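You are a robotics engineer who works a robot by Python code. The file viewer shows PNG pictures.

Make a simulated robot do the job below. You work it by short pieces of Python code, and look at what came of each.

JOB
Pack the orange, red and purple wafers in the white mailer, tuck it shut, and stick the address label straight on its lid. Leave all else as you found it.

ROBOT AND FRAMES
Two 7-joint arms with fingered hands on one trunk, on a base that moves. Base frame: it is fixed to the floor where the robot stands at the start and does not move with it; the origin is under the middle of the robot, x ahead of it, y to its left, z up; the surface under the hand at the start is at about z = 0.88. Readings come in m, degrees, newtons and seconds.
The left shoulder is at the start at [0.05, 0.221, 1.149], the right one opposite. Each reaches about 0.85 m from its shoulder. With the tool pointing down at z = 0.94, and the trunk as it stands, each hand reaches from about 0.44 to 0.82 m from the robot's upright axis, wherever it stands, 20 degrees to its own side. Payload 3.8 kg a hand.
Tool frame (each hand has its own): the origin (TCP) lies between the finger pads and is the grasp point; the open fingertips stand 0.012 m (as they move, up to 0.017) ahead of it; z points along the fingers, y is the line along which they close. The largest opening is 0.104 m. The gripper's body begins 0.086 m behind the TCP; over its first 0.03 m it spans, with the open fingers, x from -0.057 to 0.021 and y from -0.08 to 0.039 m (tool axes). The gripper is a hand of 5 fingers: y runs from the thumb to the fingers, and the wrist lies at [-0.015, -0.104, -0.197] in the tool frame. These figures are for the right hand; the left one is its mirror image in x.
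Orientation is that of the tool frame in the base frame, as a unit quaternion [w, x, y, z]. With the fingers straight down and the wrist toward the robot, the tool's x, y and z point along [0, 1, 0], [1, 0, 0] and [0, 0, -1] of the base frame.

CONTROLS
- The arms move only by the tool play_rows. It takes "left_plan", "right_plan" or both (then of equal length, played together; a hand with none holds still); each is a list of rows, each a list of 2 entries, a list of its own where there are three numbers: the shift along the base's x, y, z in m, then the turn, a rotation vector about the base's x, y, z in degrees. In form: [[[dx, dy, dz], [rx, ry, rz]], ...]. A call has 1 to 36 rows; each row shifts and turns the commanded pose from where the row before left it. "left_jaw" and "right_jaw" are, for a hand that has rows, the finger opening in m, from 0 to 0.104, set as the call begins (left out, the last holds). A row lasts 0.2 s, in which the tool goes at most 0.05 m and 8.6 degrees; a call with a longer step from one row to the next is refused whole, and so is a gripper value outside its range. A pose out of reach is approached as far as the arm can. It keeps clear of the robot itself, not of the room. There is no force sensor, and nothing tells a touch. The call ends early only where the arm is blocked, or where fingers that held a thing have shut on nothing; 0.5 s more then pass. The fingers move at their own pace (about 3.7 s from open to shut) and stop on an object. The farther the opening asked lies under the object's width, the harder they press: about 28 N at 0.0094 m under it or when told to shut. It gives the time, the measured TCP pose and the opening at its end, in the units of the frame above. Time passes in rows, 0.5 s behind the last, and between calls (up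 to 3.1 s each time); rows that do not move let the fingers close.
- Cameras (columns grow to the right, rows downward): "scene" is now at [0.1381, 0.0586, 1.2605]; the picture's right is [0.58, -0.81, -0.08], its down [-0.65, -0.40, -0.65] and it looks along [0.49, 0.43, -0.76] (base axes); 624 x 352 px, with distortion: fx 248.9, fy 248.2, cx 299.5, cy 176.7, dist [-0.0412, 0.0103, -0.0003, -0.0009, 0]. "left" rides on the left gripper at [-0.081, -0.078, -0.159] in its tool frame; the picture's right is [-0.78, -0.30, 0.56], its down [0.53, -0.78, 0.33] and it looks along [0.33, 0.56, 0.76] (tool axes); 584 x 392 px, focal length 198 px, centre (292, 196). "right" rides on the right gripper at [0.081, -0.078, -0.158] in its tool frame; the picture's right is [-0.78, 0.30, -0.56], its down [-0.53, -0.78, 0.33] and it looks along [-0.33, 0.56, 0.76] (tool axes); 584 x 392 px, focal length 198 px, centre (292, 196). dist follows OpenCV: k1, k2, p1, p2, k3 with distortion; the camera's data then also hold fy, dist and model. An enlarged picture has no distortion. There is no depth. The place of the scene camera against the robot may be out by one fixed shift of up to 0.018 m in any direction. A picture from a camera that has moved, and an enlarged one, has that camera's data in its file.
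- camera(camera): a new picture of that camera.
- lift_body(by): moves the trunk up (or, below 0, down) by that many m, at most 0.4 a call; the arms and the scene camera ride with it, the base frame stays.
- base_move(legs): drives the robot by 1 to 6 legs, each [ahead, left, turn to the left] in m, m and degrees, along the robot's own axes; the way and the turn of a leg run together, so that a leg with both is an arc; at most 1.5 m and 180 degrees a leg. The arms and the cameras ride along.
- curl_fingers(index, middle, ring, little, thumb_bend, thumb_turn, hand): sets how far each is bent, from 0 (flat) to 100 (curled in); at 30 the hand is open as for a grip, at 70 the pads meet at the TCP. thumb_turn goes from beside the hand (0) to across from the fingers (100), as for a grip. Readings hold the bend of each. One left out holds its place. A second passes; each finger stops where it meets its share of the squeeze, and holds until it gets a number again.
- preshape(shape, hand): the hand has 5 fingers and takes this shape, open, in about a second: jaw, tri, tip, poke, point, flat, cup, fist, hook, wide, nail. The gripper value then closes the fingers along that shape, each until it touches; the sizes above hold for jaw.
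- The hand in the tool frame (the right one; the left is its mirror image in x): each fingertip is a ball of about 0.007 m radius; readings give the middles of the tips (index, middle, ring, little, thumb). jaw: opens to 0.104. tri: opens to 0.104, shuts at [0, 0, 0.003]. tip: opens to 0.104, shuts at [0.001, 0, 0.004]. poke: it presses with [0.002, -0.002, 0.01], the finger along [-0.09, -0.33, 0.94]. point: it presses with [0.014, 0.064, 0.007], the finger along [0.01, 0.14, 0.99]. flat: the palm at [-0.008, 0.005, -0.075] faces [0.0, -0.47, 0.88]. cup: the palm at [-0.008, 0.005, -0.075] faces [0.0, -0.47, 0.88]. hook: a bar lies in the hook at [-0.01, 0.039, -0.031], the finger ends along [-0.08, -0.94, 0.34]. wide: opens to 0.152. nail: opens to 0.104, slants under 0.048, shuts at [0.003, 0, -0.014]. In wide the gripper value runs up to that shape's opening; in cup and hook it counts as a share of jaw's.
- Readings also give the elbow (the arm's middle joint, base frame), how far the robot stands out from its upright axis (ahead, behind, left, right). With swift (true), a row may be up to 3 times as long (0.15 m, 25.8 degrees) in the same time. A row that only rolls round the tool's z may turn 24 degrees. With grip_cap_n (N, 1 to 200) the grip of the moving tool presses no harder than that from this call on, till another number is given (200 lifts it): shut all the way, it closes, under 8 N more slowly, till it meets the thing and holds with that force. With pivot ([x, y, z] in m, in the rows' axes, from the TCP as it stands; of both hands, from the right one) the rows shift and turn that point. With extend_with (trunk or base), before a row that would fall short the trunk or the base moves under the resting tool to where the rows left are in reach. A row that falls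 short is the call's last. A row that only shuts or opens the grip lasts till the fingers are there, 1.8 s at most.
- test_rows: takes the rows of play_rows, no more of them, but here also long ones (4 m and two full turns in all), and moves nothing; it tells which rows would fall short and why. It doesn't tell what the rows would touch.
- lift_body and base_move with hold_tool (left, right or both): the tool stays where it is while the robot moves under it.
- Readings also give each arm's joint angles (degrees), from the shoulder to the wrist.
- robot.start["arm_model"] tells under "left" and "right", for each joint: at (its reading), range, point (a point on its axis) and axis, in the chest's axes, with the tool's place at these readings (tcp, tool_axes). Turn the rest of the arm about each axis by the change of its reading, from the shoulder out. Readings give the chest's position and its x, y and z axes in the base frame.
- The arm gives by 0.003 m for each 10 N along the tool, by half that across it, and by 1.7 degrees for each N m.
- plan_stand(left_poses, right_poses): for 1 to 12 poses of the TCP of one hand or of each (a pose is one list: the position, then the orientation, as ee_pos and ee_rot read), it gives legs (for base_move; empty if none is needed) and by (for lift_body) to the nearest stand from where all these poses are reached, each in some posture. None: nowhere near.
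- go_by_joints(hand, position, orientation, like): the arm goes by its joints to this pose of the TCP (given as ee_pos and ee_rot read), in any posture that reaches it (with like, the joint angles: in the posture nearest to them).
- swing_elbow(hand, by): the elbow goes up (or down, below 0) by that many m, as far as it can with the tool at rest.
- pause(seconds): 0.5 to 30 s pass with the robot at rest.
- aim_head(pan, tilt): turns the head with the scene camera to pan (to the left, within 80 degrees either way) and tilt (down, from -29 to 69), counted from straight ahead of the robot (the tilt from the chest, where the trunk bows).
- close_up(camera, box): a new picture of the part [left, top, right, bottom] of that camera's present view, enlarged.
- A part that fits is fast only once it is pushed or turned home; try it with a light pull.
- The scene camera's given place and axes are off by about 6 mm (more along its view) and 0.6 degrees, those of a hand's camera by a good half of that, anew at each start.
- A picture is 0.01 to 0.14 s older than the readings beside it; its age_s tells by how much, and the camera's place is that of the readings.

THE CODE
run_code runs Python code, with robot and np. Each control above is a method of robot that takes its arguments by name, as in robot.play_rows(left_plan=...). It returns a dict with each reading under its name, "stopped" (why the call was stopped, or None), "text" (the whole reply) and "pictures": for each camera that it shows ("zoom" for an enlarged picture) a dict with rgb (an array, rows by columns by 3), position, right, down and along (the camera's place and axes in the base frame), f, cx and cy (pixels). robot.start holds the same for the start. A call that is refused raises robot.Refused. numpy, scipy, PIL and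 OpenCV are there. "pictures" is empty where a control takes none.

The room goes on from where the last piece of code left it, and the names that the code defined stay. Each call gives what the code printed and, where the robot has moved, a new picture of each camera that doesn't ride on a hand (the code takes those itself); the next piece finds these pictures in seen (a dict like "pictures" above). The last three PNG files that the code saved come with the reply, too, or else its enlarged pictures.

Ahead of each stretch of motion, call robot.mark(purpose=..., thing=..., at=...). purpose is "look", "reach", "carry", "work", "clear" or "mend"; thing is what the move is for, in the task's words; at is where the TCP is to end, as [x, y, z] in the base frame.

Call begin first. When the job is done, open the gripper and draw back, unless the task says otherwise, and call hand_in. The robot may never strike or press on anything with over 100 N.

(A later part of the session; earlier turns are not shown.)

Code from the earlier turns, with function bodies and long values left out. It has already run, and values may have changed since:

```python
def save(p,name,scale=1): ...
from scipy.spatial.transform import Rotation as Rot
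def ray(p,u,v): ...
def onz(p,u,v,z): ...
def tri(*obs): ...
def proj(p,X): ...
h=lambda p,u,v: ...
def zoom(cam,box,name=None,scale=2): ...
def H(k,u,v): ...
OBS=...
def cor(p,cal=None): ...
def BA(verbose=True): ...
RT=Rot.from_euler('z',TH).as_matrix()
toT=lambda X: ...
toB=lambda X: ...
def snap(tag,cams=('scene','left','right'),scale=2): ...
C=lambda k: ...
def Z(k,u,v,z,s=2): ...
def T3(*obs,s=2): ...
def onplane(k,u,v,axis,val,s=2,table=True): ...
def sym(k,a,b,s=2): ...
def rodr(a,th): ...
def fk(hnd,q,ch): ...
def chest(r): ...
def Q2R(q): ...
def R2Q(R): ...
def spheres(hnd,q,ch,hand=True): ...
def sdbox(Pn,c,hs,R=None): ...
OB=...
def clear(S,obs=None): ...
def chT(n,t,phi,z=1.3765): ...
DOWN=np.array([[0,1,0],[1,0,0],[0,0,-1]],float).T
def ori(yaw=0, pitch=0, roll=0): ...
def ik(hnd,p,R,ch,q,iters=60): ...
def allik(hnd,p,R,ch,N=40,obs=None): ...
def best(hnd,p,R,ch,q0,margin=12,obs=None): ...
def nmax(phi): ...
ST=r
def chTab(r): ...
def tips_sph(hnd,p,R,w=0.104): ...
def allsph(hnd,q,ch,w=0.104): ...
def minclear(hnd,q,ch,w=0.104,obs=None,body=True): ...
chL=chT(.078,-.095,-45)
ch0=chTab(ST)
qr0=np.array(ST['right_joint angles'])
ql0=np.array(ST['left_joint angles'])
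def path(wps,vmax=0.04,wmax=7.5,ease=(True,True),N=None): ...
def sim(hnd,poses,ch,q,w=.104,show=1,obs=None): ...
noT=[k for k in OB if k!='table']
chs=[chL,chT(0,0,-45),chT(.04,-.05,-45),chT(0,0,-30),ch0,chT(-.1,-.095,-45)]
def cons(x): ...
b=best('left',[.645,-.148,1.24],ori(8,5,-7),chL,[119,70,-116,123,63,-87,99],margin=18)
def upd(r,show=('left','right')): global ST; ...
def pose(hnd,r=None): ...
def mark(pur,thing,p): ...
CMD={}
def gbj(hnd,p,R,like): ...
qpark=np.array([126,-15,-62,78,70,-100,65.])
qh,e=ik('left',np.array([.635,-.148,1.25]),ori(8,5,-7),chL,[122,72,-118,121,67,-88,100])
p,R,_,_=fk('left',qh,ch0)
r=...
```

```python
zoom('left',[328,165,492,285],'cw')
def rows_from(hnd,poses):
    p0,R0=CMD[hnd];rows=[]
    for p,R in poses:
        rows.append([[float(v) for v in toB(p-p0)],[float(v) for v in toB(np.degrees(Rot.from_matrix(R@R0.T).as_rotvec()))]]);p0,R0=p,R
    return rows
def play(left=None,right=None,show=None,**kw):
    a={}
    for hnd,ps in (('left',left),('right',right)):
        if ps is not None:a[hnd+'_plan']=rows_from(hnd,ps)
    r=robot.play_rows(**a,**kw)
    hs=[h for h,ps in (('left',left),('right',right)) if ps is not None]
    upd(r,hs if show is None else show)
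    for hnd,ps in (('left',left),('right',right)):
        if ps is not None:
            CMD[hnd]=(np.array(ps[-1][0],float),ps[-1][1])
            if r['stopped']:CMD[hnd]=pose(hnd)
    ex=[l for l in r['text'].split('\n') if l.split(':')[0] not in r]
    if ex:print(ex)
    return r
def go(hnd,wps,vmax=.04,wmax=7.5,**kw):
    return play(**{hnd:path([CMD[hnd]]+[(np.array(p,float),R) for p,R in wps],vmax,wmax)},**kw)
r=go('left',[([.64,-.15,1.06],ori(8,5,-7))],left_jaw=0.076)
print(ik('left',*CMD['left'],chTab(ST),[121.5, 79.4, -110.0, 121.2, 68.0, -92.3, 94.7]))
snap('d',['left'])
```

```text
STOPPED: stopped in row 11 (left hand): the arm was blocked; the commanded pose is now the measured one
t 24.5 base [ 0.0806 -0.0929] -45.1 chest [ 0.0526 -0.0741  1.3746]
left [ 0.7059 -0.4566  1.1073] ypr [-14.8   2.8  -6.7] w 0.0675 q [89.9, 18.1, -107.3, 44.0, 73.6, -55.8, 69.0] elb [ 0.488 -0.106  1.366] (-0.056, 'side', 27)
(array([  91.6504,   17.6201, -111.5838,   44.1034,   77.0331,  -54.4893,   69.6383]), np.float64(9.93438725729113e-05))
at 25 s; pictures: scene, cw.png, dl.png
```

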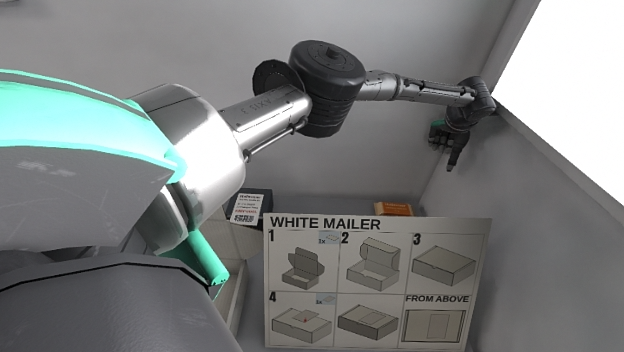

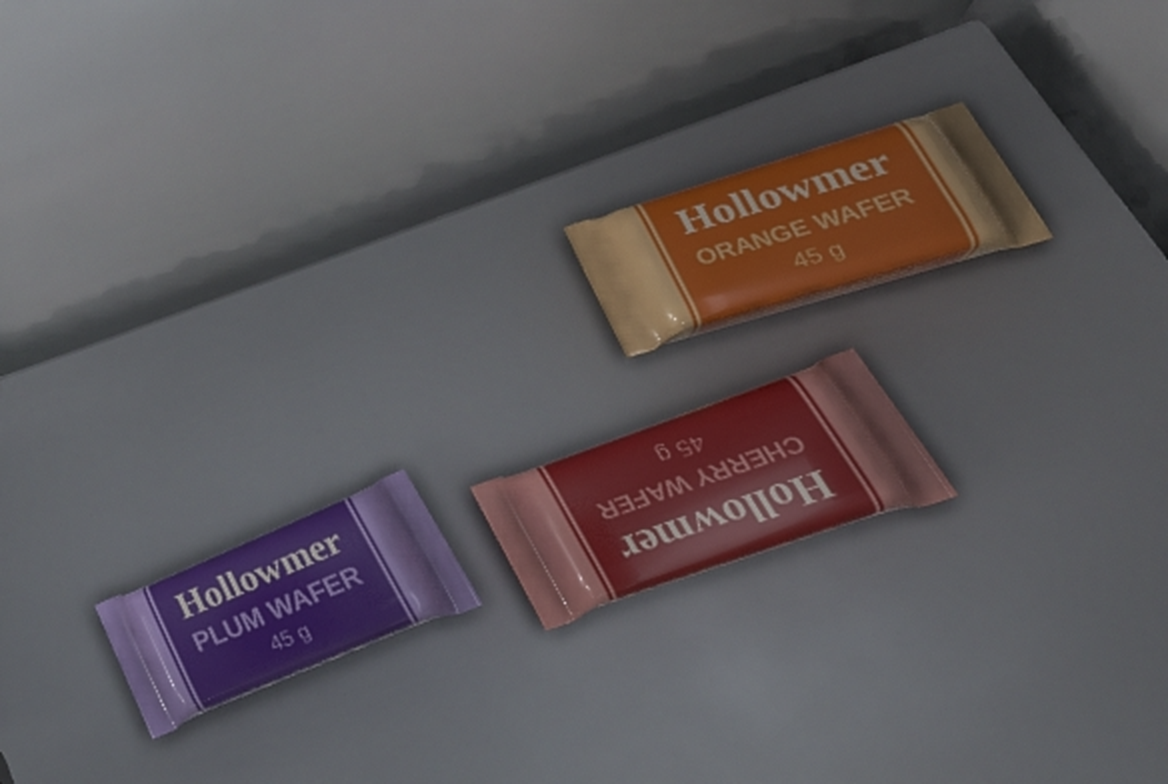

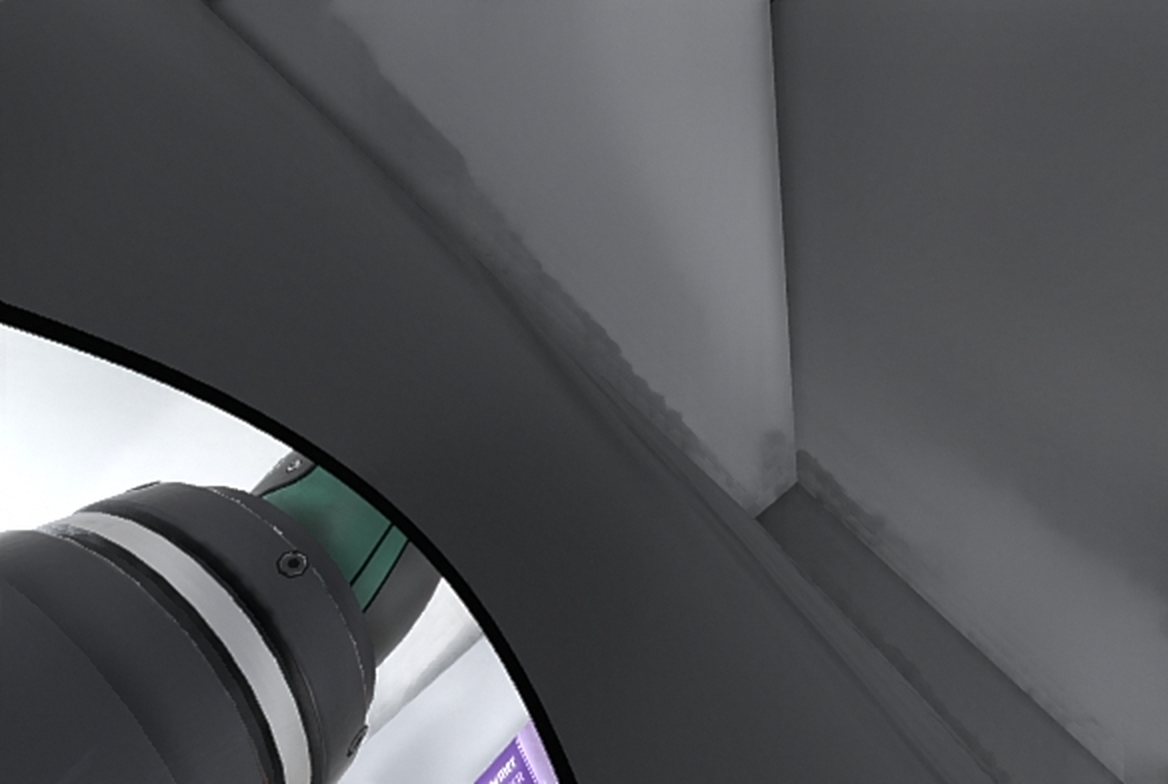

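```python
print(ST['left_bend'])
def sync():
    for h_ in ('left','right'):CMD[h_]=pose(h_)
def base(legs,**kw):
    r=robot.base_move(legs=[[float(v) for v in l] for l in legs],**kw);upd(r);sync();return r
def lift(by,**kw):
    r=robot.lift_body(by=by,**kw);upd(r);sync();return r
_rows_from=rows_from
def rows_from(hnd,poses):
    p,R=pose(hnd);p0,R0=CMD[hnd]
    assert np.linalg.norm(p-p0)<.02 and np.degrees(Rot.from_matrix(R@R0.T).magnitude())<6,'stale commanded pose'
    return _rows_from(hnd,poses)
sync()
wp=[([.695,-.39,1.107],ori(-10,3,-7)),([.645,-.15,1.06],ori(8,5,-7))]
ps=path([CMD['left']]+[(np.array(p),R) for p,R in wp])
sim('left',ps,chTab(ST),ST['left_joint angles'],.076,1,noT)
mark('mend','left hand off the side wall, on to the purple wafer',wp[-1][0])
r=play(left=ps,left_jaw=.076)
snap('d')
```

```text
[44.0, 41.0, 42.0, 44.0, 45.0, 99.0]
0 [ 0.703 -0.44   1.107] [  92.   23. -109.   52.   71.  -57.   74.] 0.0 (-0.055, 'win', 27) [ 0.5  -0.08  1.37]
1 [ 0.698 -0.409  1.107] [  94.   30. -111.   64.   68.  -58.   81.] 0.0 (-0.043, 'win', 27) [ 0.51 -0.05  1.38]
2 [ 0.692 -0.372  1.107] [  96.   37. -112.   75.   65.  -61.   88.] 0.0 (-0.009, 'win', 27) [ 0.52 -0.01  1.39]
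3 [ 0.685 -0.334  1.104] [  98.   44. -114.   84.   63.  -63.   93.] 0.0 (0.025, 'win', 27) [0.53 0.02 1.4 ]
4 [ 0.677 -0.297  1.099] [ 100.   51. -115.   93.   60.  -65.   98.] 0.0 (0.041, 'back', 38) [0.53 0.06 1.4 ]
5 [ 0.67  -0.26   1.092] [ 100.   57. -117.  100.   57.  -66.  101.] 0.0 (0.051, 'back', 38) [0.53 0.09 1.4 ]
6 [ 0.662 -0.223  1.083] [ 101.   63. -118.  106.   54.  -68.  104.] 0.0 (0.058, 'back', 37) [0.52 0.12 1.39]
7 [ 0.654 -0.187  1.072] [ 101.   69. -120.  111.   51.  -69.  107.] 0.0 (0.066, 'back', 37) [0.51 0.15 1.39]
8 [ 0.648 -0.162  1.064] [ 101.   74. -121.  115.   49.  -69.  108.] 0.0 (0.072, 'back', 37) [0.51 0.17 1.38]
9 [ 0.645 -0.15   1.06 ] [ 101.   76. -122.  116.   48.  -70.  109.] 0.0 (0.075, 'back', 37) [0.5  0.18 1.38]
t 27.0 base [ 0.0805 -0.0929] -45.1 chest [ 0.0564 -0.0737  1.375 ]
left [ 0.6527 -0.1444  1.0593] ypr [ 8.7  6.2 -7.2] w 0.0741 q [99.5, 77.0, -119.7, 115.3, 49.5, -69.3, 107.2] elb [0.504 0.188 1.376] (0.068, 'back', 37)
at 27 s; pictures: scene, ds.png, dl.png, dr.png
```

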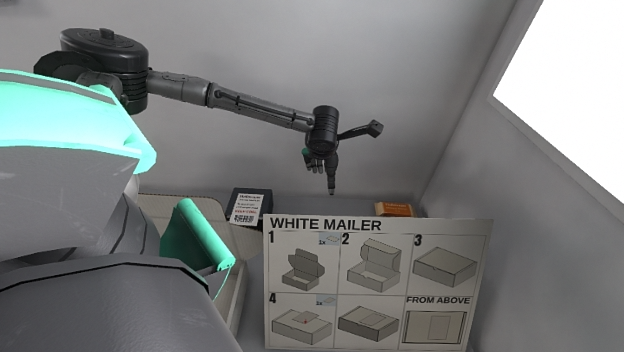

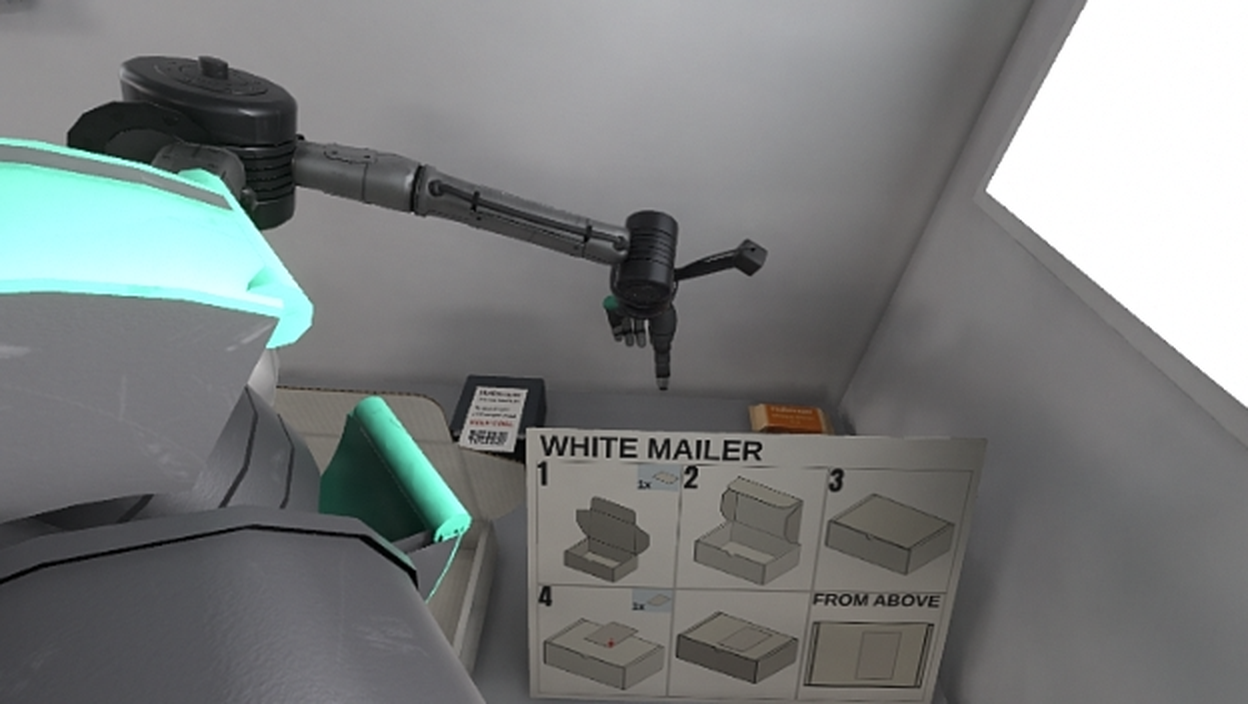

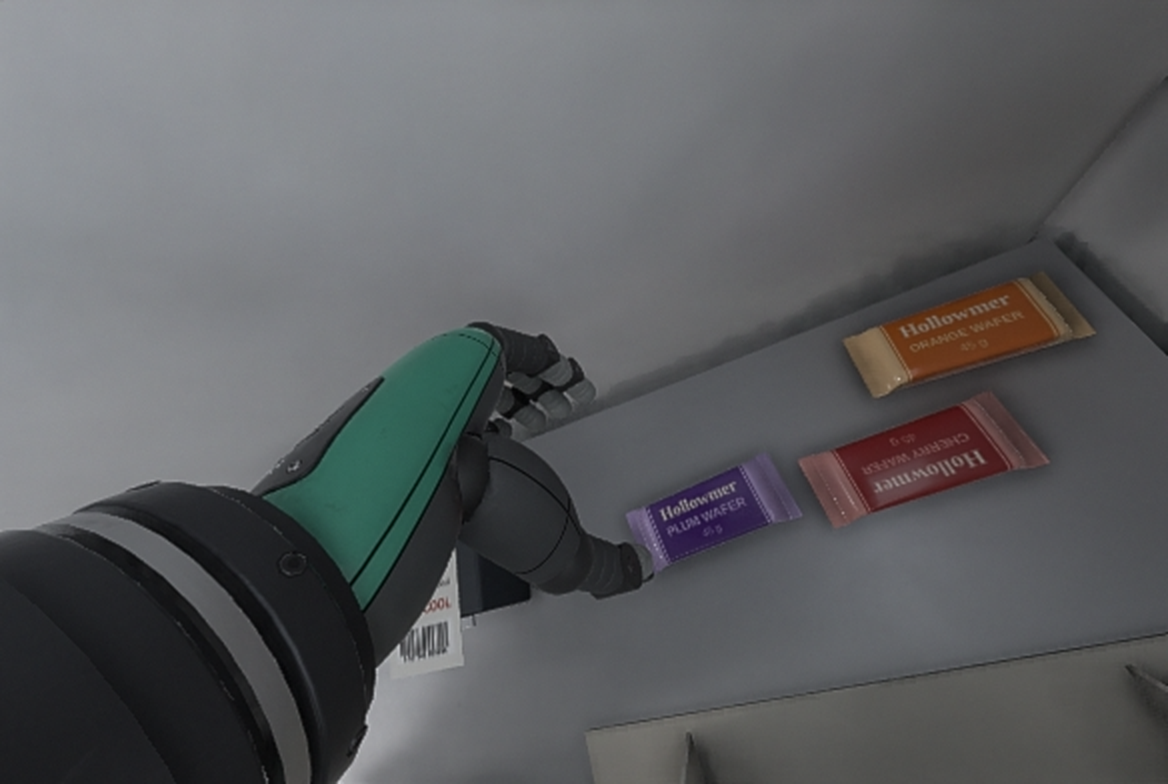

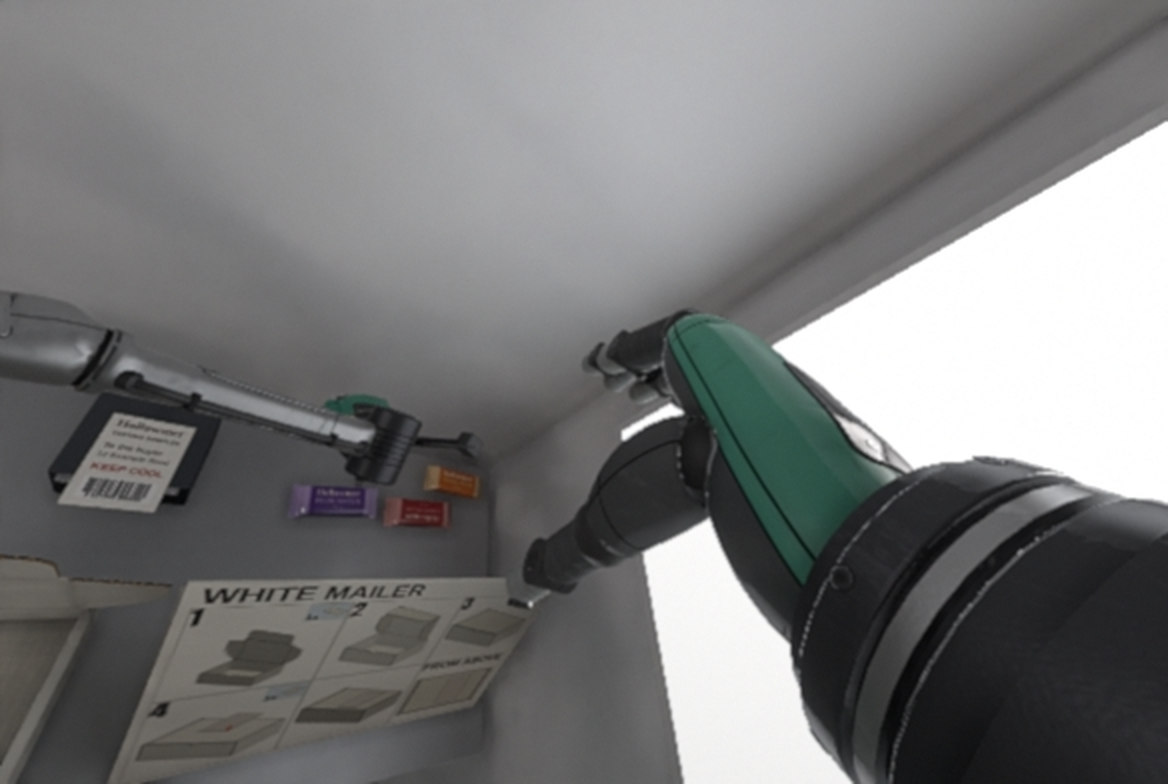

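```python
sync()
zoom('left',[305,130,555,295],'dw')
zoom('right',[138,222,248,275],'dwr')
zoom('right',[15,190,115,262],'dlr');
```

```text
at 27 s; pictures: dw.png, dwr.png, dlr.png
```

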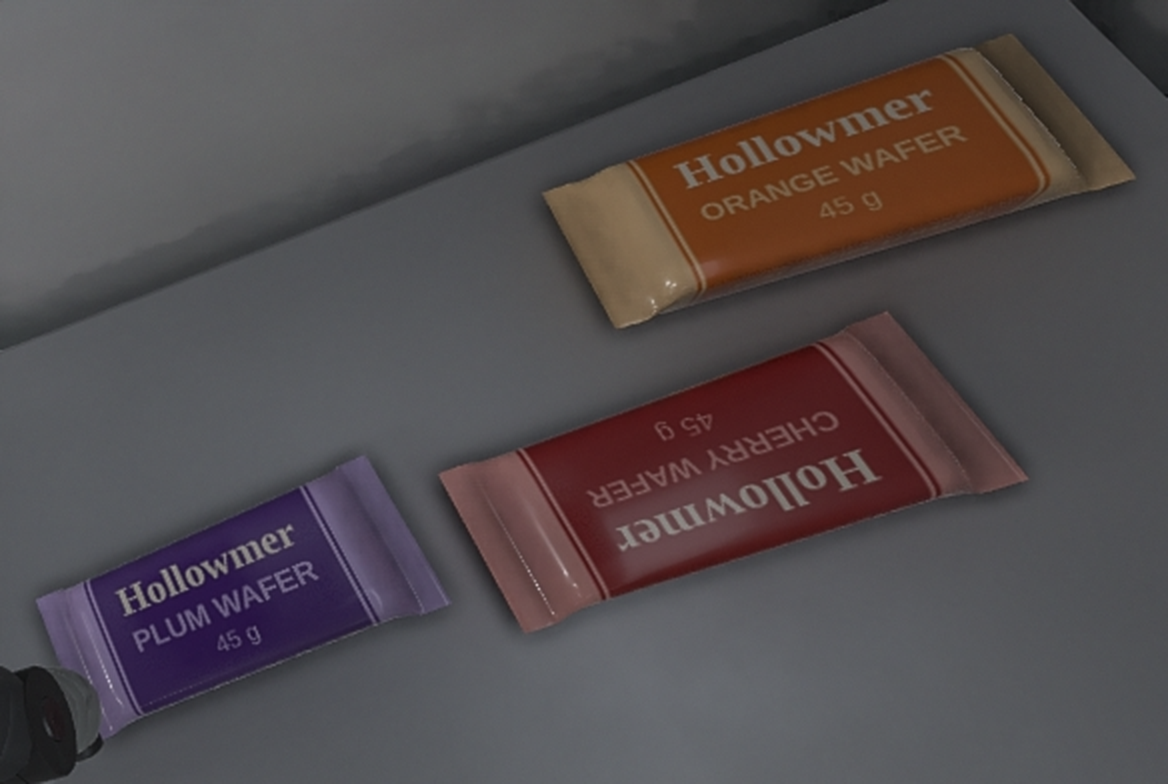

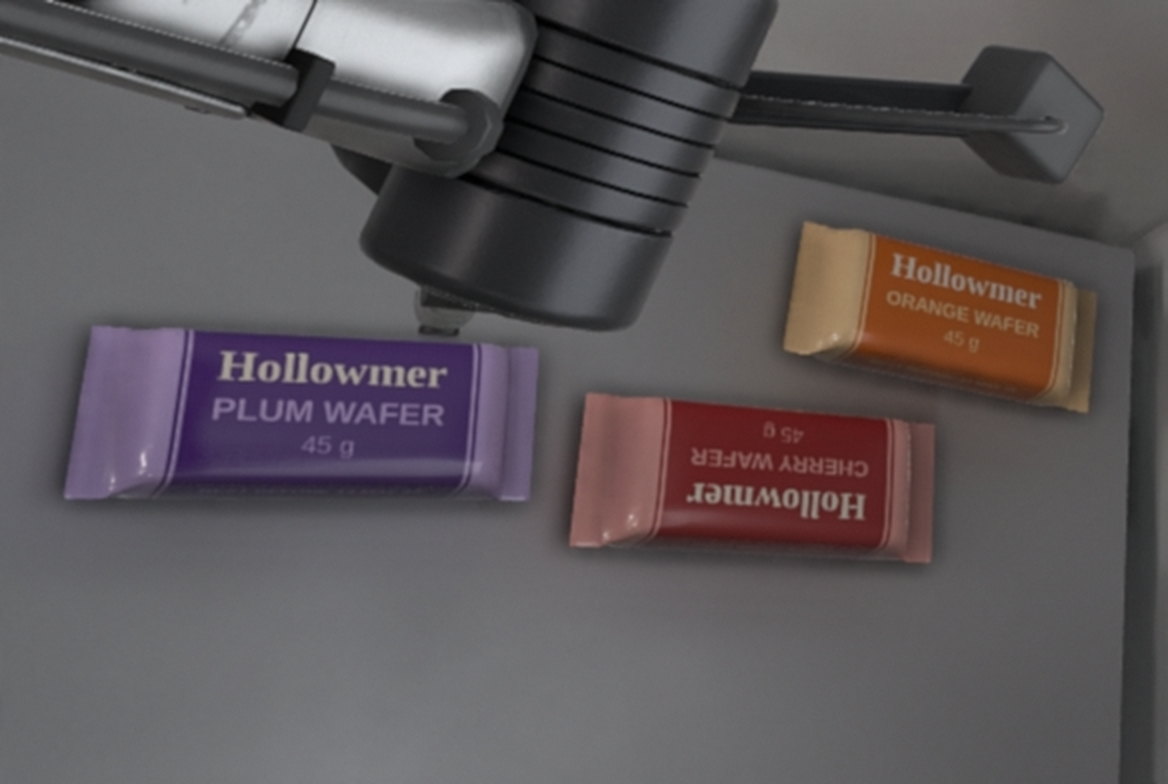

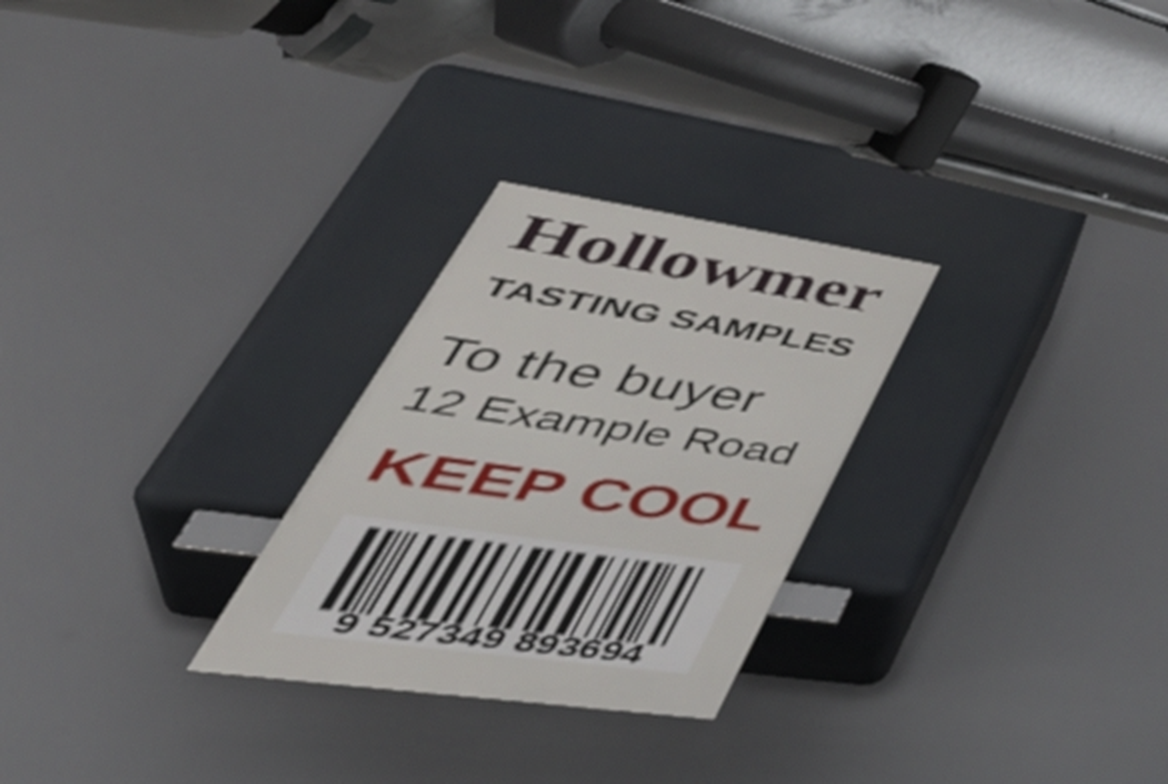

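```python
def add(k,d,s=2):
    for n,(u,v) in d.items():OBS.setdefault(n,[]).append((k,u/s,v/s))
add('cw',dict(p1=(95,606),p2=(153,740),p3=(483,604),p4=(405,469),r1=(471,487),r2=(547,630),r3=(958,495),r4=(854,348),o1=(564,227),o2=(628,358),o3=(1053,237),o4=(963,101),tcorner=(982,19),g_p=(305,633),g_r=(668,450),g_o=(841,251)))
add('dw',dict(p1=(36,600),p3=(452,603),p4=(366,455),r1=(439,472),r2=(525,633),r3=(1029,478),r4=(888,310),o1=(542,193),o2=(617,329),o3=(1135,179),o4=(1012,33),g_p=(253,633),g_r=(663,430),g_o=(873,199)))
add('dwr',dict(p1=(92,325),p2=(65,499),p3=(529,501),p4=(539,348),r1=(587,393),r2=(569,546),r3=(931,563),r4=(935,423),o1=(805,221),o2=(783,351),o3=(1088,413),o4=(1097,292),tcorner=(1135,249),g_p=(346,447),g_r=(769,429),g_o=(973,344)))
add('z2',{}) 
add('wr',dict(g_p=(173,198),g_r=(356,233),g_o=(452,208)),1)
add('wl',dict(g_p=(349,297),g_r=(457,169),g_o=(476,87)),1)
add('dl',dict(tcorner=(1050,236)))
add('dlr',dict(labBL=(500,181),labBR=(940,266),labFL=(187,669),labFR=(716,719)))
add('cl',dict(labFL=(517,626),labFR=(570,613),cardTR=(1137,782)))
OBS['cardTR'].pop()
add('ds',dict(cardTL=(527,428),cardTR=(988,437),cardBL=(530,697)))
add('dr',dict(cardTL=(189,581),cardTR=(503,578)))
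X=BA(False)
for n in X: print(n,toT(X[n]))
```

```text
scene [-0.0039 -0.0003 -0.0001] [-0.1298  0.0843 -0.7043]
left [-0.0112  0.0011 -0.0003] [ 0.2755 -0.0898  0.5263]
right [ 0.0003 -0.0043 -0.0068] [-0.5916 -0.2809  0.2733]
labBL [0.6863 0.1213 0.9589]
labBR [0.6856 0.0453 0.9594]
labFL [0.5729 0.1221 0.9563]
labFR [0.5725 0.0455 0.9561]
FLt [0.3173 0.2926 0.9572]
FRt [0.3165 0.054  0.9635]
FLb [0.317  0.2905 0.8902]
FRb [0.3159 0.0537 0.8924]
earL [0.4716 0.3435 1.0774]
earR [0.4702 0.0029 1.0794]
cardTL [ 0.462  -0.0081  1.1472]
cardBL [ 0.3105 -0.0128  0.8895]
cardTR [ 0.4741 -0.4285  1.1478]
cardBR [ 0.3228 -0.4325  0.8913]
flBL [0.4669 0.2819 0.8901]
flBR [0.4649 0.0666 0.8986]
lidL [0.4713 0.2789 1.1069]
lidR [0.4719 0.0663 1.1073]
BLt [0.4694 0.2901 0.9598]
BRt [0.4697 0.0538 0.958 ]
p1 [ 0.6515 -0.0906  0.8966]
p2 [ 0.5995 -0.0966  0.8957]
p3 [ 0.6152 -0.2235  0.8941]
p4 [ 0.6671 -0.2179  0.8931]
r1 [ 0.6541 -0.2365  0.8932]
r2 [ 0.6018 -0.239   0.8934]
r3 [ 0.6091 -0.3675  0.8933]
r4 [ 0.6612 -0.3647  0.8938]
o1 [ 0.7321 -0.3041  0.8955]
o2 [ 0.6806 -0.3026  0.8933]
o3 [ 0.6754 -0.4303  0.8932]
o4 [ 0.7296 -0.4355  0.8885]
tcorner [ 0.7551 -0.4563  0.8845]
g_p [ 0.6214 -0.1633  0.9068]
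g_r [ 0.6458 -0.2967  0.9039]
g_o [ 0.6908 -0.3738  0.9036]
at 27 s; pictures: none, as the robot has not moved
```

```python
print(ST['left_fingertips'])
def tipsW(hnd,pR=None):
    p,R=pR or pose(hnd);return p+np.array(ST[hnd+'_fingertips'])@R.T
G=(np.array([.633,-.157,.904]),ori(7,2,-4))
print(tipsW('left',G))
ps=path([CMD['left'],(np.array([.635,-.157,.95]),ori(7,3,-4)),G],.03)
Qs=sim('left',ps,chTab(ST),ST['left_joint angles'],.076,1,noT)
mark('reach','purple wafer',G[0])
if tipsW('left',G)[:,2].min()>.8925 and min(minclear('left',q,chTab(ST),.076,noT)[0] for q in Qs)>.015:
    r=play(left=ps);print(tipsW('left'));snap('e',['left','right'])
```

```text
[[-0.0063, 0.0455, 0.0037], [0.0111, 0.0455, 0.0039], [0.0276, 0.0457, -0.0002], [0.0422, 0.0428, -0.0123], [0.0002, -0.0463, 0.0025]]
[[ 0.6788 -0.158   0.8992]
 [ 0.6767 -0.1408  0.8978]
 [ 0.6749 -0.1241  0.9007]
 [ 0.6705 -0.1091  0.9118]
 [ 0.587  -0.1626  0.9031]]
0 [ 0.65  -0.147  1.046] [  98.   75. -121.  115.   48.  -69.  109.] 0.0 (0.07, 'back', 37) [0.51 0.18 1.37]
1 [ 0.645 -0.151  1.024] [  96.   72. -122.  113.   45.  -67.  113.] 0.0 (0.067, 'card', 23) [0.51 0.17 1.37]
2 [ 0.64  -0.155  0.994] [  92.   69. -124.  111.   41.  -66.  117.] 0.0 (0.042, 'card', 23) [0.52 0.15 1.36]
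3 [ 0.636 -0.157  0.965] [  89.   65. -125.  108.   38.  -64.  121.] 0.0 (0.025, 'card', 23) [0.52 0.13 1.35]
4 [ 0.634 -0.157  0.935] [  85.   61. -126.  105.   36.  -62.  125.] 0.0 (0.022, 'card', 23) [0.53 0.11 1.34]
5 [ 0.633 -0.157  0.914] [  82.   59. -126.  102.   33.  -61.  128.] 0.0 (0.028, 'card', 23) [0.53 0.1  1.33]
6 [ 0.633 -0.157  0.904] [  81.   58. -126.  100.   32.  -60.  129.] 0.0 (0.033, 'card', 23) [0.53 0.1  1.33]
t 29.0 base [ 0.0805 -0.0928] -45.1 chest [ 0.0564 -0.0736  1.3748]
left [ 0.6328 -0.1563  0.9029] ypr [ 6.9  2.3 -3.9] w 0.0741 q [77.5, 59.2, -122.4, 100.4, 31.7, -60.9, 127.0] elb [0.527 0.108 1.324] (0.033, 'card', 23)
[[ 0.6786 -0.1573  0.8978]
 [ 0.6764 -0.1401  0.8964]
 [ 0.6747 -0.1235  0.8994]
 [ 0.6704 -0.1085  0.9106]
 [ 0.5867 -0.1619  0.9023]]
at 29 s; pictures: scene, el.png, er.png
```

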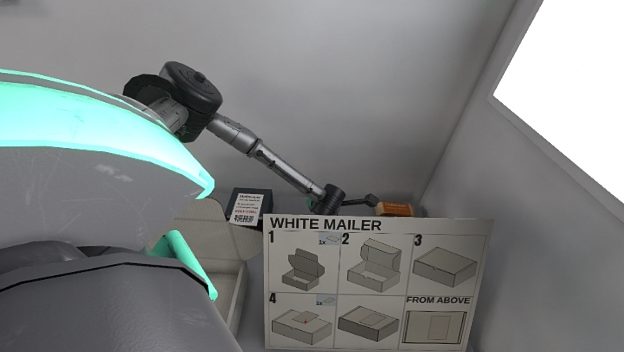

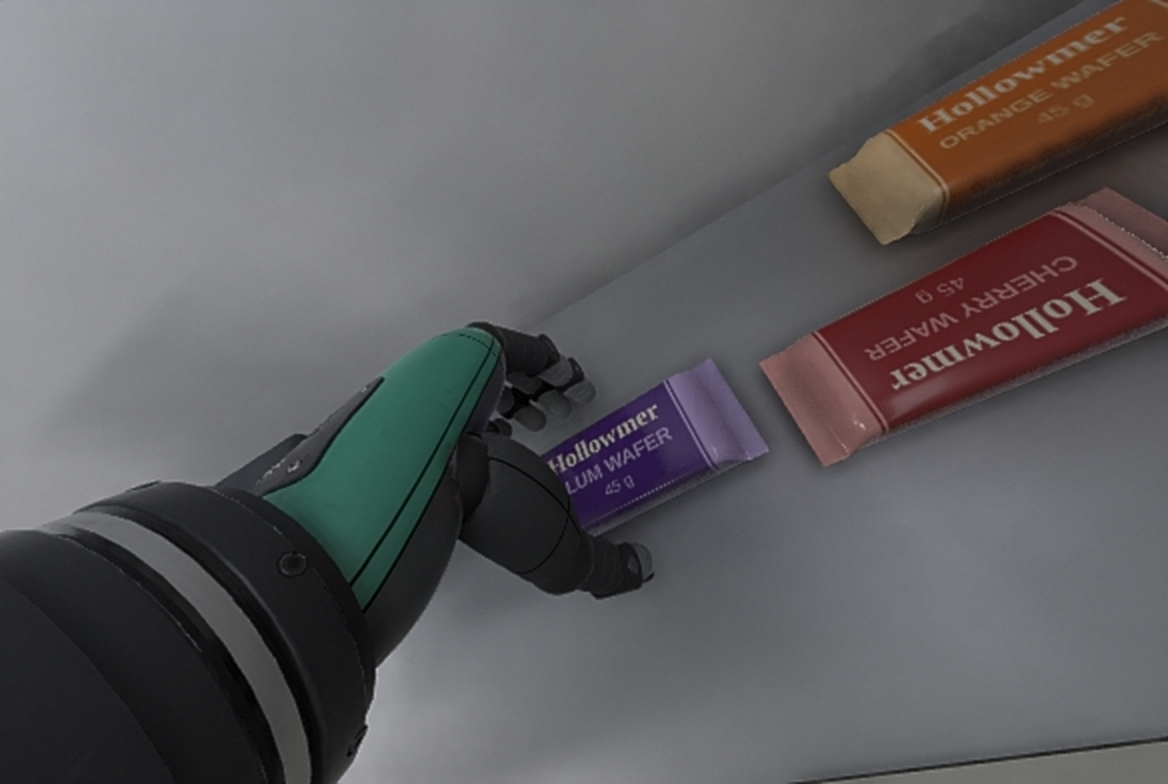

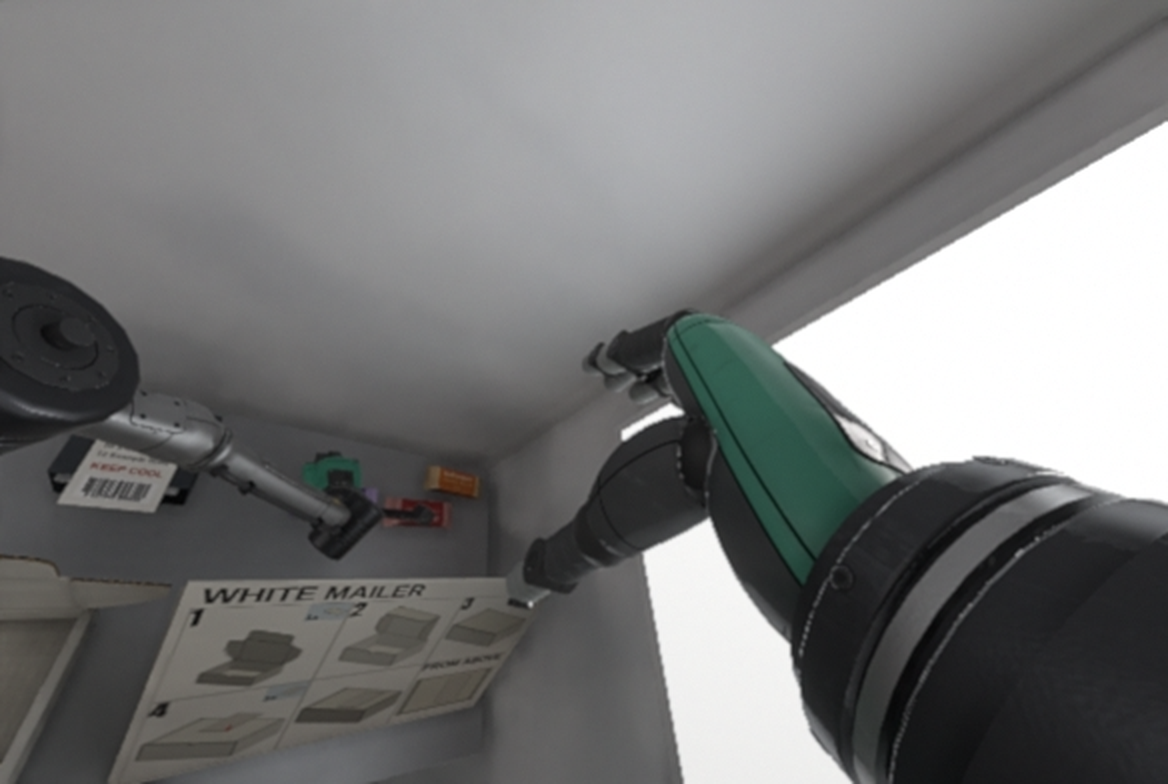

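```python
add('el',dict(p3=(769,452),p4=(711,358),r1=(760,363),r2=(825,467),r4=(1107,187),o1=(827,174),o2=(884,246),g_p=(630,482),g_r=(924,301)))
X=BA(False)
for n in ['p3','p4','r1','r2','r3','r4','o1','o2','o3','g_p','g_r','tcorner']: print(n,toT(X[n]))
G=(np.array([.633,-.157,.9015]),ori(7,0.5,-4))
r=play(left=[G,G],left_jaw=0.04,grip_cap_n=8)
print(tipsW('left'),r['left_bend'])
snap('f',['left'])
```

```text
scene [-0.0038 -0.0023 -0.0015] [-0.0517  0.0437 -0.72  ]
left [-0.0127 -0.0001 -0.0031] [ 0.3492 -0.2475  0.5583]
right [ 0.0015 -0.0054 -0.0084] [-0.4884 -0.2747  0.3251]
p3 [ 0.616  -0.2221  0.8987]
p4 [ 0.668  -0.2167  0.8978]
r1 [ 0.655  -0.2352  0.8978]
r2 [ 0.6028 -0.2377  0.8979]
r3 [ 0.61   -0.366   0.8975]
r4 [ 0.6621 -0.3632  0.8979]
o1 [ 0.7329 -0.303   0.8993]
o2 [ 0.6814 -0.3012  0.8979]
o3 [ 0.6761 -0.4286  0.8976]
g_p [ 0.6223 -0.1624  0.9108]
g_r [ 0.6466 -0.2952  0.9078]
tcorner [ 0.7556 -0.4543  0.8894]
t 29.8 base [ 0.0805 -0.0928] -45.1 chest [ 0.0564 -0.0737  1.3748]
left [ 0.6317 -0.1567  0.9018] ypr [ 7.   0.7 -4.2] w 0.0475 q [76.8, 58.5, -122.5, 100.4, 29.4, -62.1, 129.0] elb [0.526 0.105 1.32 ] (0.031, 'card', 23)
[[ 0.6608 -0.1591  0.8983]
 [ 0.6606 -0.1419  0.8967]
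 [ 0.6581 -0.1265  0.8995]
 [ 0.6571 -0.1088  0.91  ]
 [ 0.5982 -0.1609  0.8993]] [53.0, 53.0, 53.0, 53.0, 51.0, 100.0]
at 30 s; pictures: scene, fl.png
```

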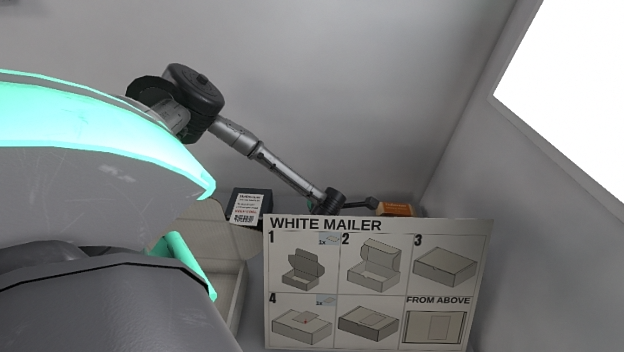

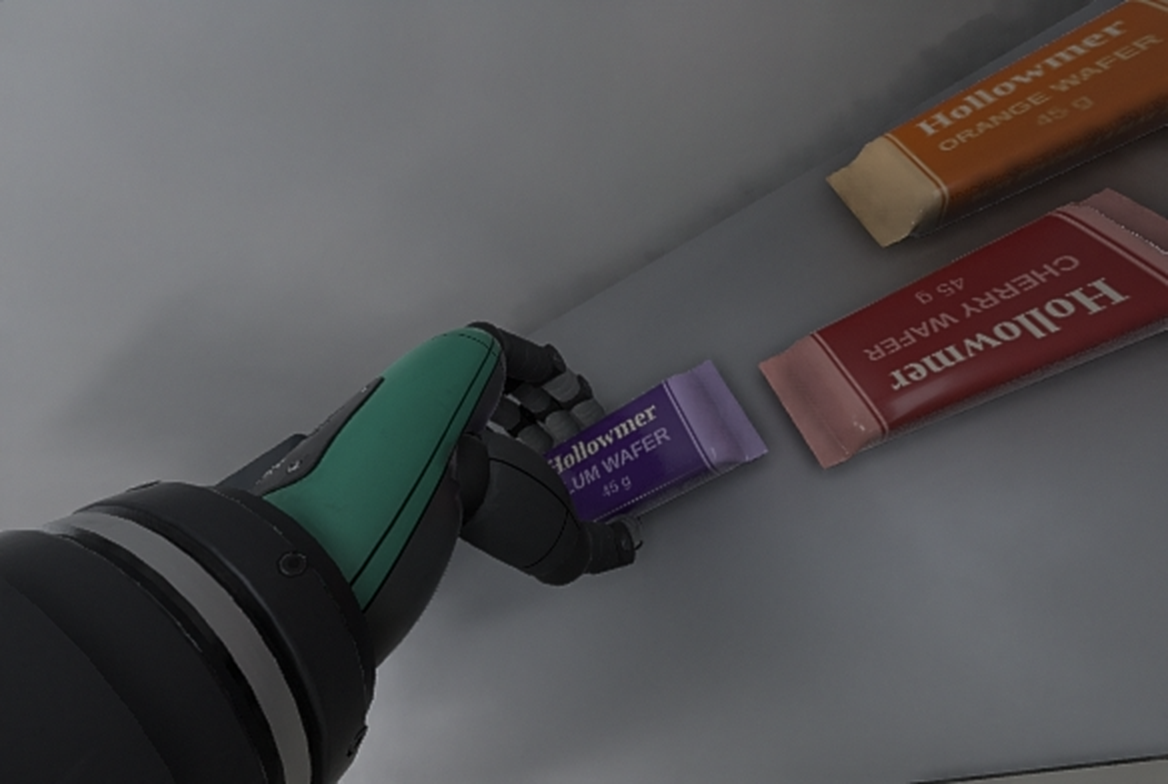

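```python
for n in ['FLt','FRt','FLb','FRb','BLt','BRt','flBL','lidL','lidR','earL','earR','labFL','labBL']: print(n,toT(X[n]))
print('tuck top',onplane('ms',560,44,0,.472),onplane('mr',580,152,0,.472))
OB['table']=([.507,.5,.8645],np.array([.247,.95,.025]),None)
def inter(qa,qb,ch,wa=.06,wb=.104):
    A=allsph('left',qa,ch,wa);B=allsph('right',qb,ch,wb)
    return round(float((np.linalg.norm(A[:,None,:3]-B[None,:,:3],axis=2)-A[:,None,3]-B[None,:,3]).min()),3)
RP=ori(0,.5,-4)
wp=[CMD['left'],(np.array([.648,-.145,.98]),ori(7,3,-4)),(np.array([.645,.0,1.14]),ori(3,2,-4)),(np.array([.642,.173,1.212]),RP)]
ps=path(wp)
Qs=sim('left',ps,chTab(ST),ST['left_joint angles'],.05,1,noT);print([inter(q,ST['right_joint angles'],chTab(ST)) for q in Qs])
chB=chT(-.16,-.093,-45.1)
_=sim('left',path([([.402,.173,1.212],RP),([.402,.173,.905],RP)]),chB,Qs[-1],.05,1,noT)
```

```text
FLt [0.3184 0.293  0.9594]
FRt [0.3179 0.0543 0.9649]
FLb [0.3178 0.2907 0.893 ]
FRb [0.3178 0.0541 0.8928]
BLt [0.4706 0.2905 0.9623]
BRt [0.4708 0.0541 0.9608]
flBL [0.4685 0.2827 0.892 ]
lidL [0.4723 0.2794 1.1095]
lidR [0.4731 0.0664 1.1095]
earL [0.4727 0.344  1.08  ]
earR [0.4709 0.0032 1.0824]
labFL [0.5737 0.1225 0.9606]
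labBL [0.6867 0.1218 0.9635]
tuck top [0.472  0.1744 1.1782] [0.472  0.1818 1.182 ]
0 [ 0.637 -0.156  0.919] [  79.   61. -122.  102.   32.  -63.  126.] 0.0 (0.028, 'card', 23) [0.52 0.11 1.33]
1 [ 0.644 -0.152  0.95 ] [  83.   65. -121.  105.   36.  -63.  120.] 0.0 (0.029, 'card', 23) [0.52 0.13 1.34]
2 [ 0.648 -0.143  0.988] [  88.   70. -120.  110.   39.  -66.  115.] 0.0 (0.043, 'card', 23) [0.52 0.16 1.36]
3 [ 0.648 -0.125  1.024] [  93.   77. -119.  116.   41.  -69.  109.] 0.0 (0.064, 'card', 23) [0.5  0.19 1.36]
4 [ 0.647 -0.101  1.055] [  96.   85. -118.  121.   42.  -71.  102.] 0.0 (0.08, 'back', 37) [0.48 0.22 1.37]
5 [ 0.647 -0.073  1.084] [ 100.   93. -116.  125.   44.  -72.   95.] 0.0 (0.081, 'back', 37) [0.46 0.25 1.36]
6 [ 0.646 -0.043  1.11 ] [ 102.  102. -113.  129.   46.  -73.   86.] 0.0 (0.082, 'back', 37) [0.43 0.28 1.36]
7 [ 0.645 -0.011  1.133] [ 103.  110. -109.  131.   49.  -74.   77.] 0.0 (0.083, 'back', 37) [0.39 0.3  1.35]
8 [0.645 0.023 1.154] [ 104.  117. -105.  133.   53.  -75.   68.] 0.0 (0.084, 'back', 37) [0.36 0.32 1.34]
9 [0.644 0.058 1.173] [ 105.  124. -101.  133.   57.  -74.   60.] 0.0 (0.084, 'back', 37) [0.33 0.33 1.33]
10 [0.643 0.095 1.189] [106. 130. -97. 132.  62. -74.  51.] 0.0 (0.085, 'back', 37) [0.3  0.34 1.33]
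11 [0.643 0.133 1.202] [106. 135. -93. 130.  66. -74.  42.] 0.0 (0.086, 'back', 37) [0.28 0.34 1.32]
12 [0.642 0.159 1.209] [107. 138. -91. 128.  69. -74.  36.] 0.0 (0.087, 'back', 37) [0.26 0.34 1.32]
13 [0.642 0.173 1.212] [107. 139. -90. 126.  70. -73.  33.] 0.0 (0.087, 'back', 38) [0.26 0.34 1.32]
[0.17, 0.173, 0.178, 0.182, 0.182, 0.182, 0.182, 0.182, 0.182, 0.182, 0.182, 0.182, 0.182, 0.182]
0 [0.402 0.173 1.195] [107. 141. -93. 127.  68. -71.  34.] 0.0 (0.028, 'lid', 32) [0.01 0.34 1.32]
1 [0.402 0.173 1.166] [107. 142. -98. 127.  65. -66.  34.] 0.0 (0.022, 'lid', 37) [0.01 0.34 1.31]
2 [0.402 0.173 1.129] [ 107.  143. -105.  126.   60.  -61.   35.] 0.0 (0.01, 'lid', 38) [0.   0.34 1.31]
3 [0.402 0.173 1.092] [ 107.  143. -112.  125.   55.  -56.   37.] 0.0 (0.01, 'lid', 38) [0.   0.34 1.3 ]
4 [0.402 0.173 1.055] [ 109.  143. -118.  122.   50.  -52.   38.] 0.0 (0.01, 'lid', 38) [0.   0.34 1.29]
5 [0.402 0.173 1.018] [ 111.  142. -125.  119.   46.  -47.   40.] 0.0 (0.01, 'lid', 38) [0.01 0.33 1.29]
6 [0.402 0.173 0.981] [ 114.  141. -131.  115.   41.  -43.   41.] 0.0 (0.01, 'lid', 38) [0.01 0.33 1.27]
7 [0.402 0.173 0.944] [ 117.  141. -138.  110.   37.  -39.   42.] 0.0 (0.01, 'lid', 38) [0.02 0.32 1.26]
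8 [0.402 0.173 0.918] [ 121.  141. -142.  106.   34.  -37.   43.] 0.0 (0.01, 'lid', 38) [0.02 0.32 1.25]
9 [0.402 0.173 0.905] [ 122.  141. -144.  104.   33.  -35.   43.] 0.0 (0.01, 'lid', 38) [0.02 0.32 1.24]
at 30 s; pictures: none, as the robot has not moved
```

```python
print(Z('s3',157,395,0),Z('s3',20,445,0),Z('s3',230,345,0))
mark('carry','purple wafer',[.402,.173,.905])
r=go('left',[([.648,-.148,.98],ori(6,3,-4)),([.648,-.08,1.218],RP)])
print(inter(ST['left_joint angles'],ST['right_joint angles'],chTab(ST)))
snap('g',['left'])
```

```text
[-0.41    3.7046  0.    ] [-1.0172  3.6915  0.    ] [0.0252 4.1588 0.    ]
t 32.2 base [ 0.0805 -0.0928] -45.1 chest [ 0.0564 -0.0735  1.3755]
left [ 0.6471 -0.0793  1.2193] ypr [-0.1  0.7 -4.3] w 0.0437 q [108.8, 96.2, -100.4, 128.6, 58.9, -85.7, 78.2] elb [0.445 0.262 1.368] (0.083, 'back', 38)
0.104
at 32 s; pictures: scene, gl.png
```

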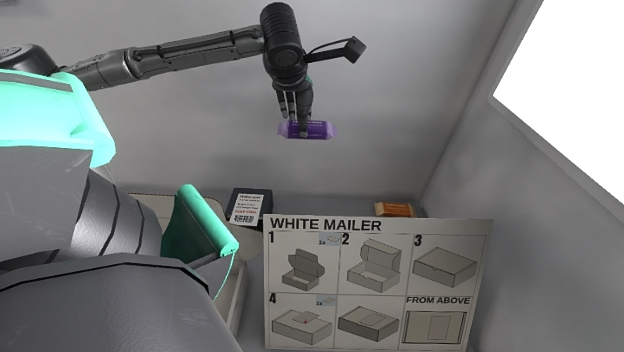

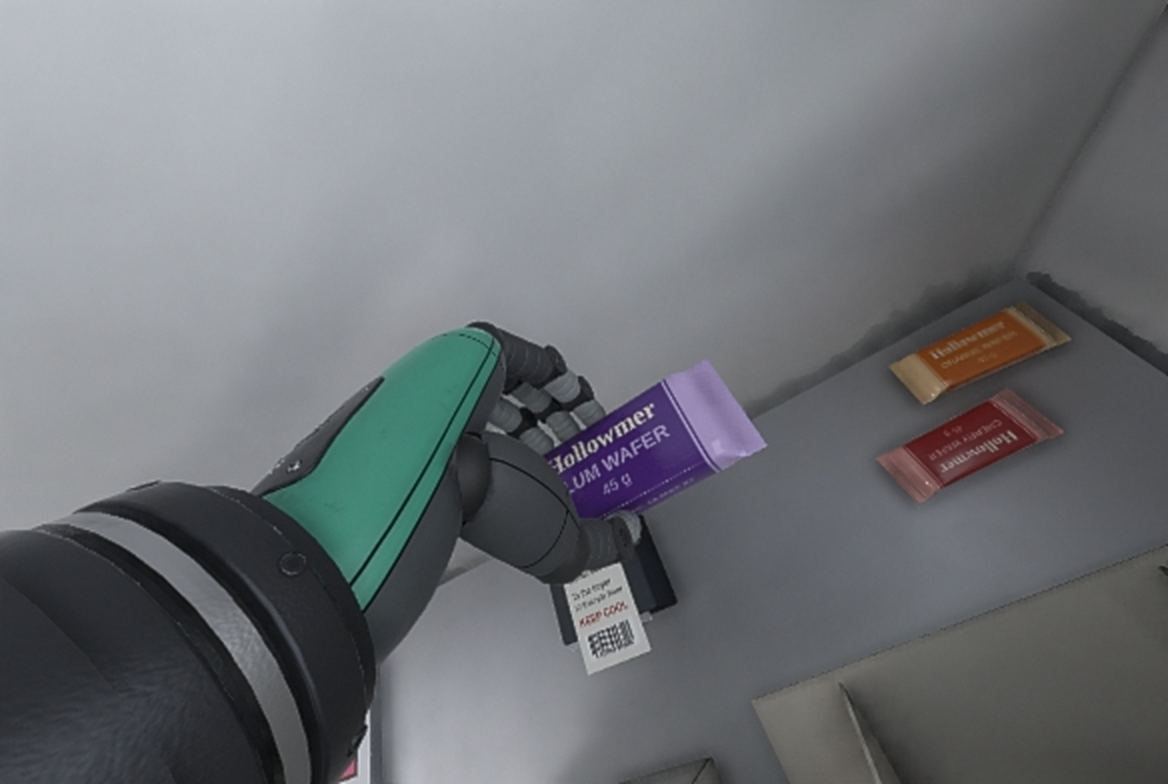

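```python
def basepose():
    b=ST['robot x, y, heading'];return toT([b[0],b[1],0])[:2],b[2]-12.9
def shift(dn,dt):
    ph=np.radians(basepose()[1]);return [dn*np.cos(ph)+dt*np.sin(ph),-dn*np.sin(ph)+dt*np.cos(ph),0]
p,_=pose('left');leg=shift(.398-p[0],.173-p[1]);print(leg)
r=base([leg])
snap('h')
```

```text
[np.float64(-0.35455288927800055), np.float64(0.0016005913461336618), 0]
t 35.2 base [-0.1764  0.1574] -45.4 chest [-0.1971  0.1818  1.3762]
left [0.3966 0.1733 1.2189] ypr [-0.2  0.6 -4.3] w 0.0428 q [108.7, 96.2, -100.4, 128.6, 58.8, -85.7, 78.3] elb [0.2   0.515 1.371] (0.052, 'lid', 32)
right [0.2008 0.1213 1.5166] ypr [-18.5 -14.5  -4.9] w 0.1035 q [149.8, -8.0, -85.2, 78.2, 100.0, -78.5, 67.2] elb [-0.175 -0.055  1.626] (0.012, 'head', 9)
at 35 s; pictures: scene, hs.png, hl.png, hr.png
```

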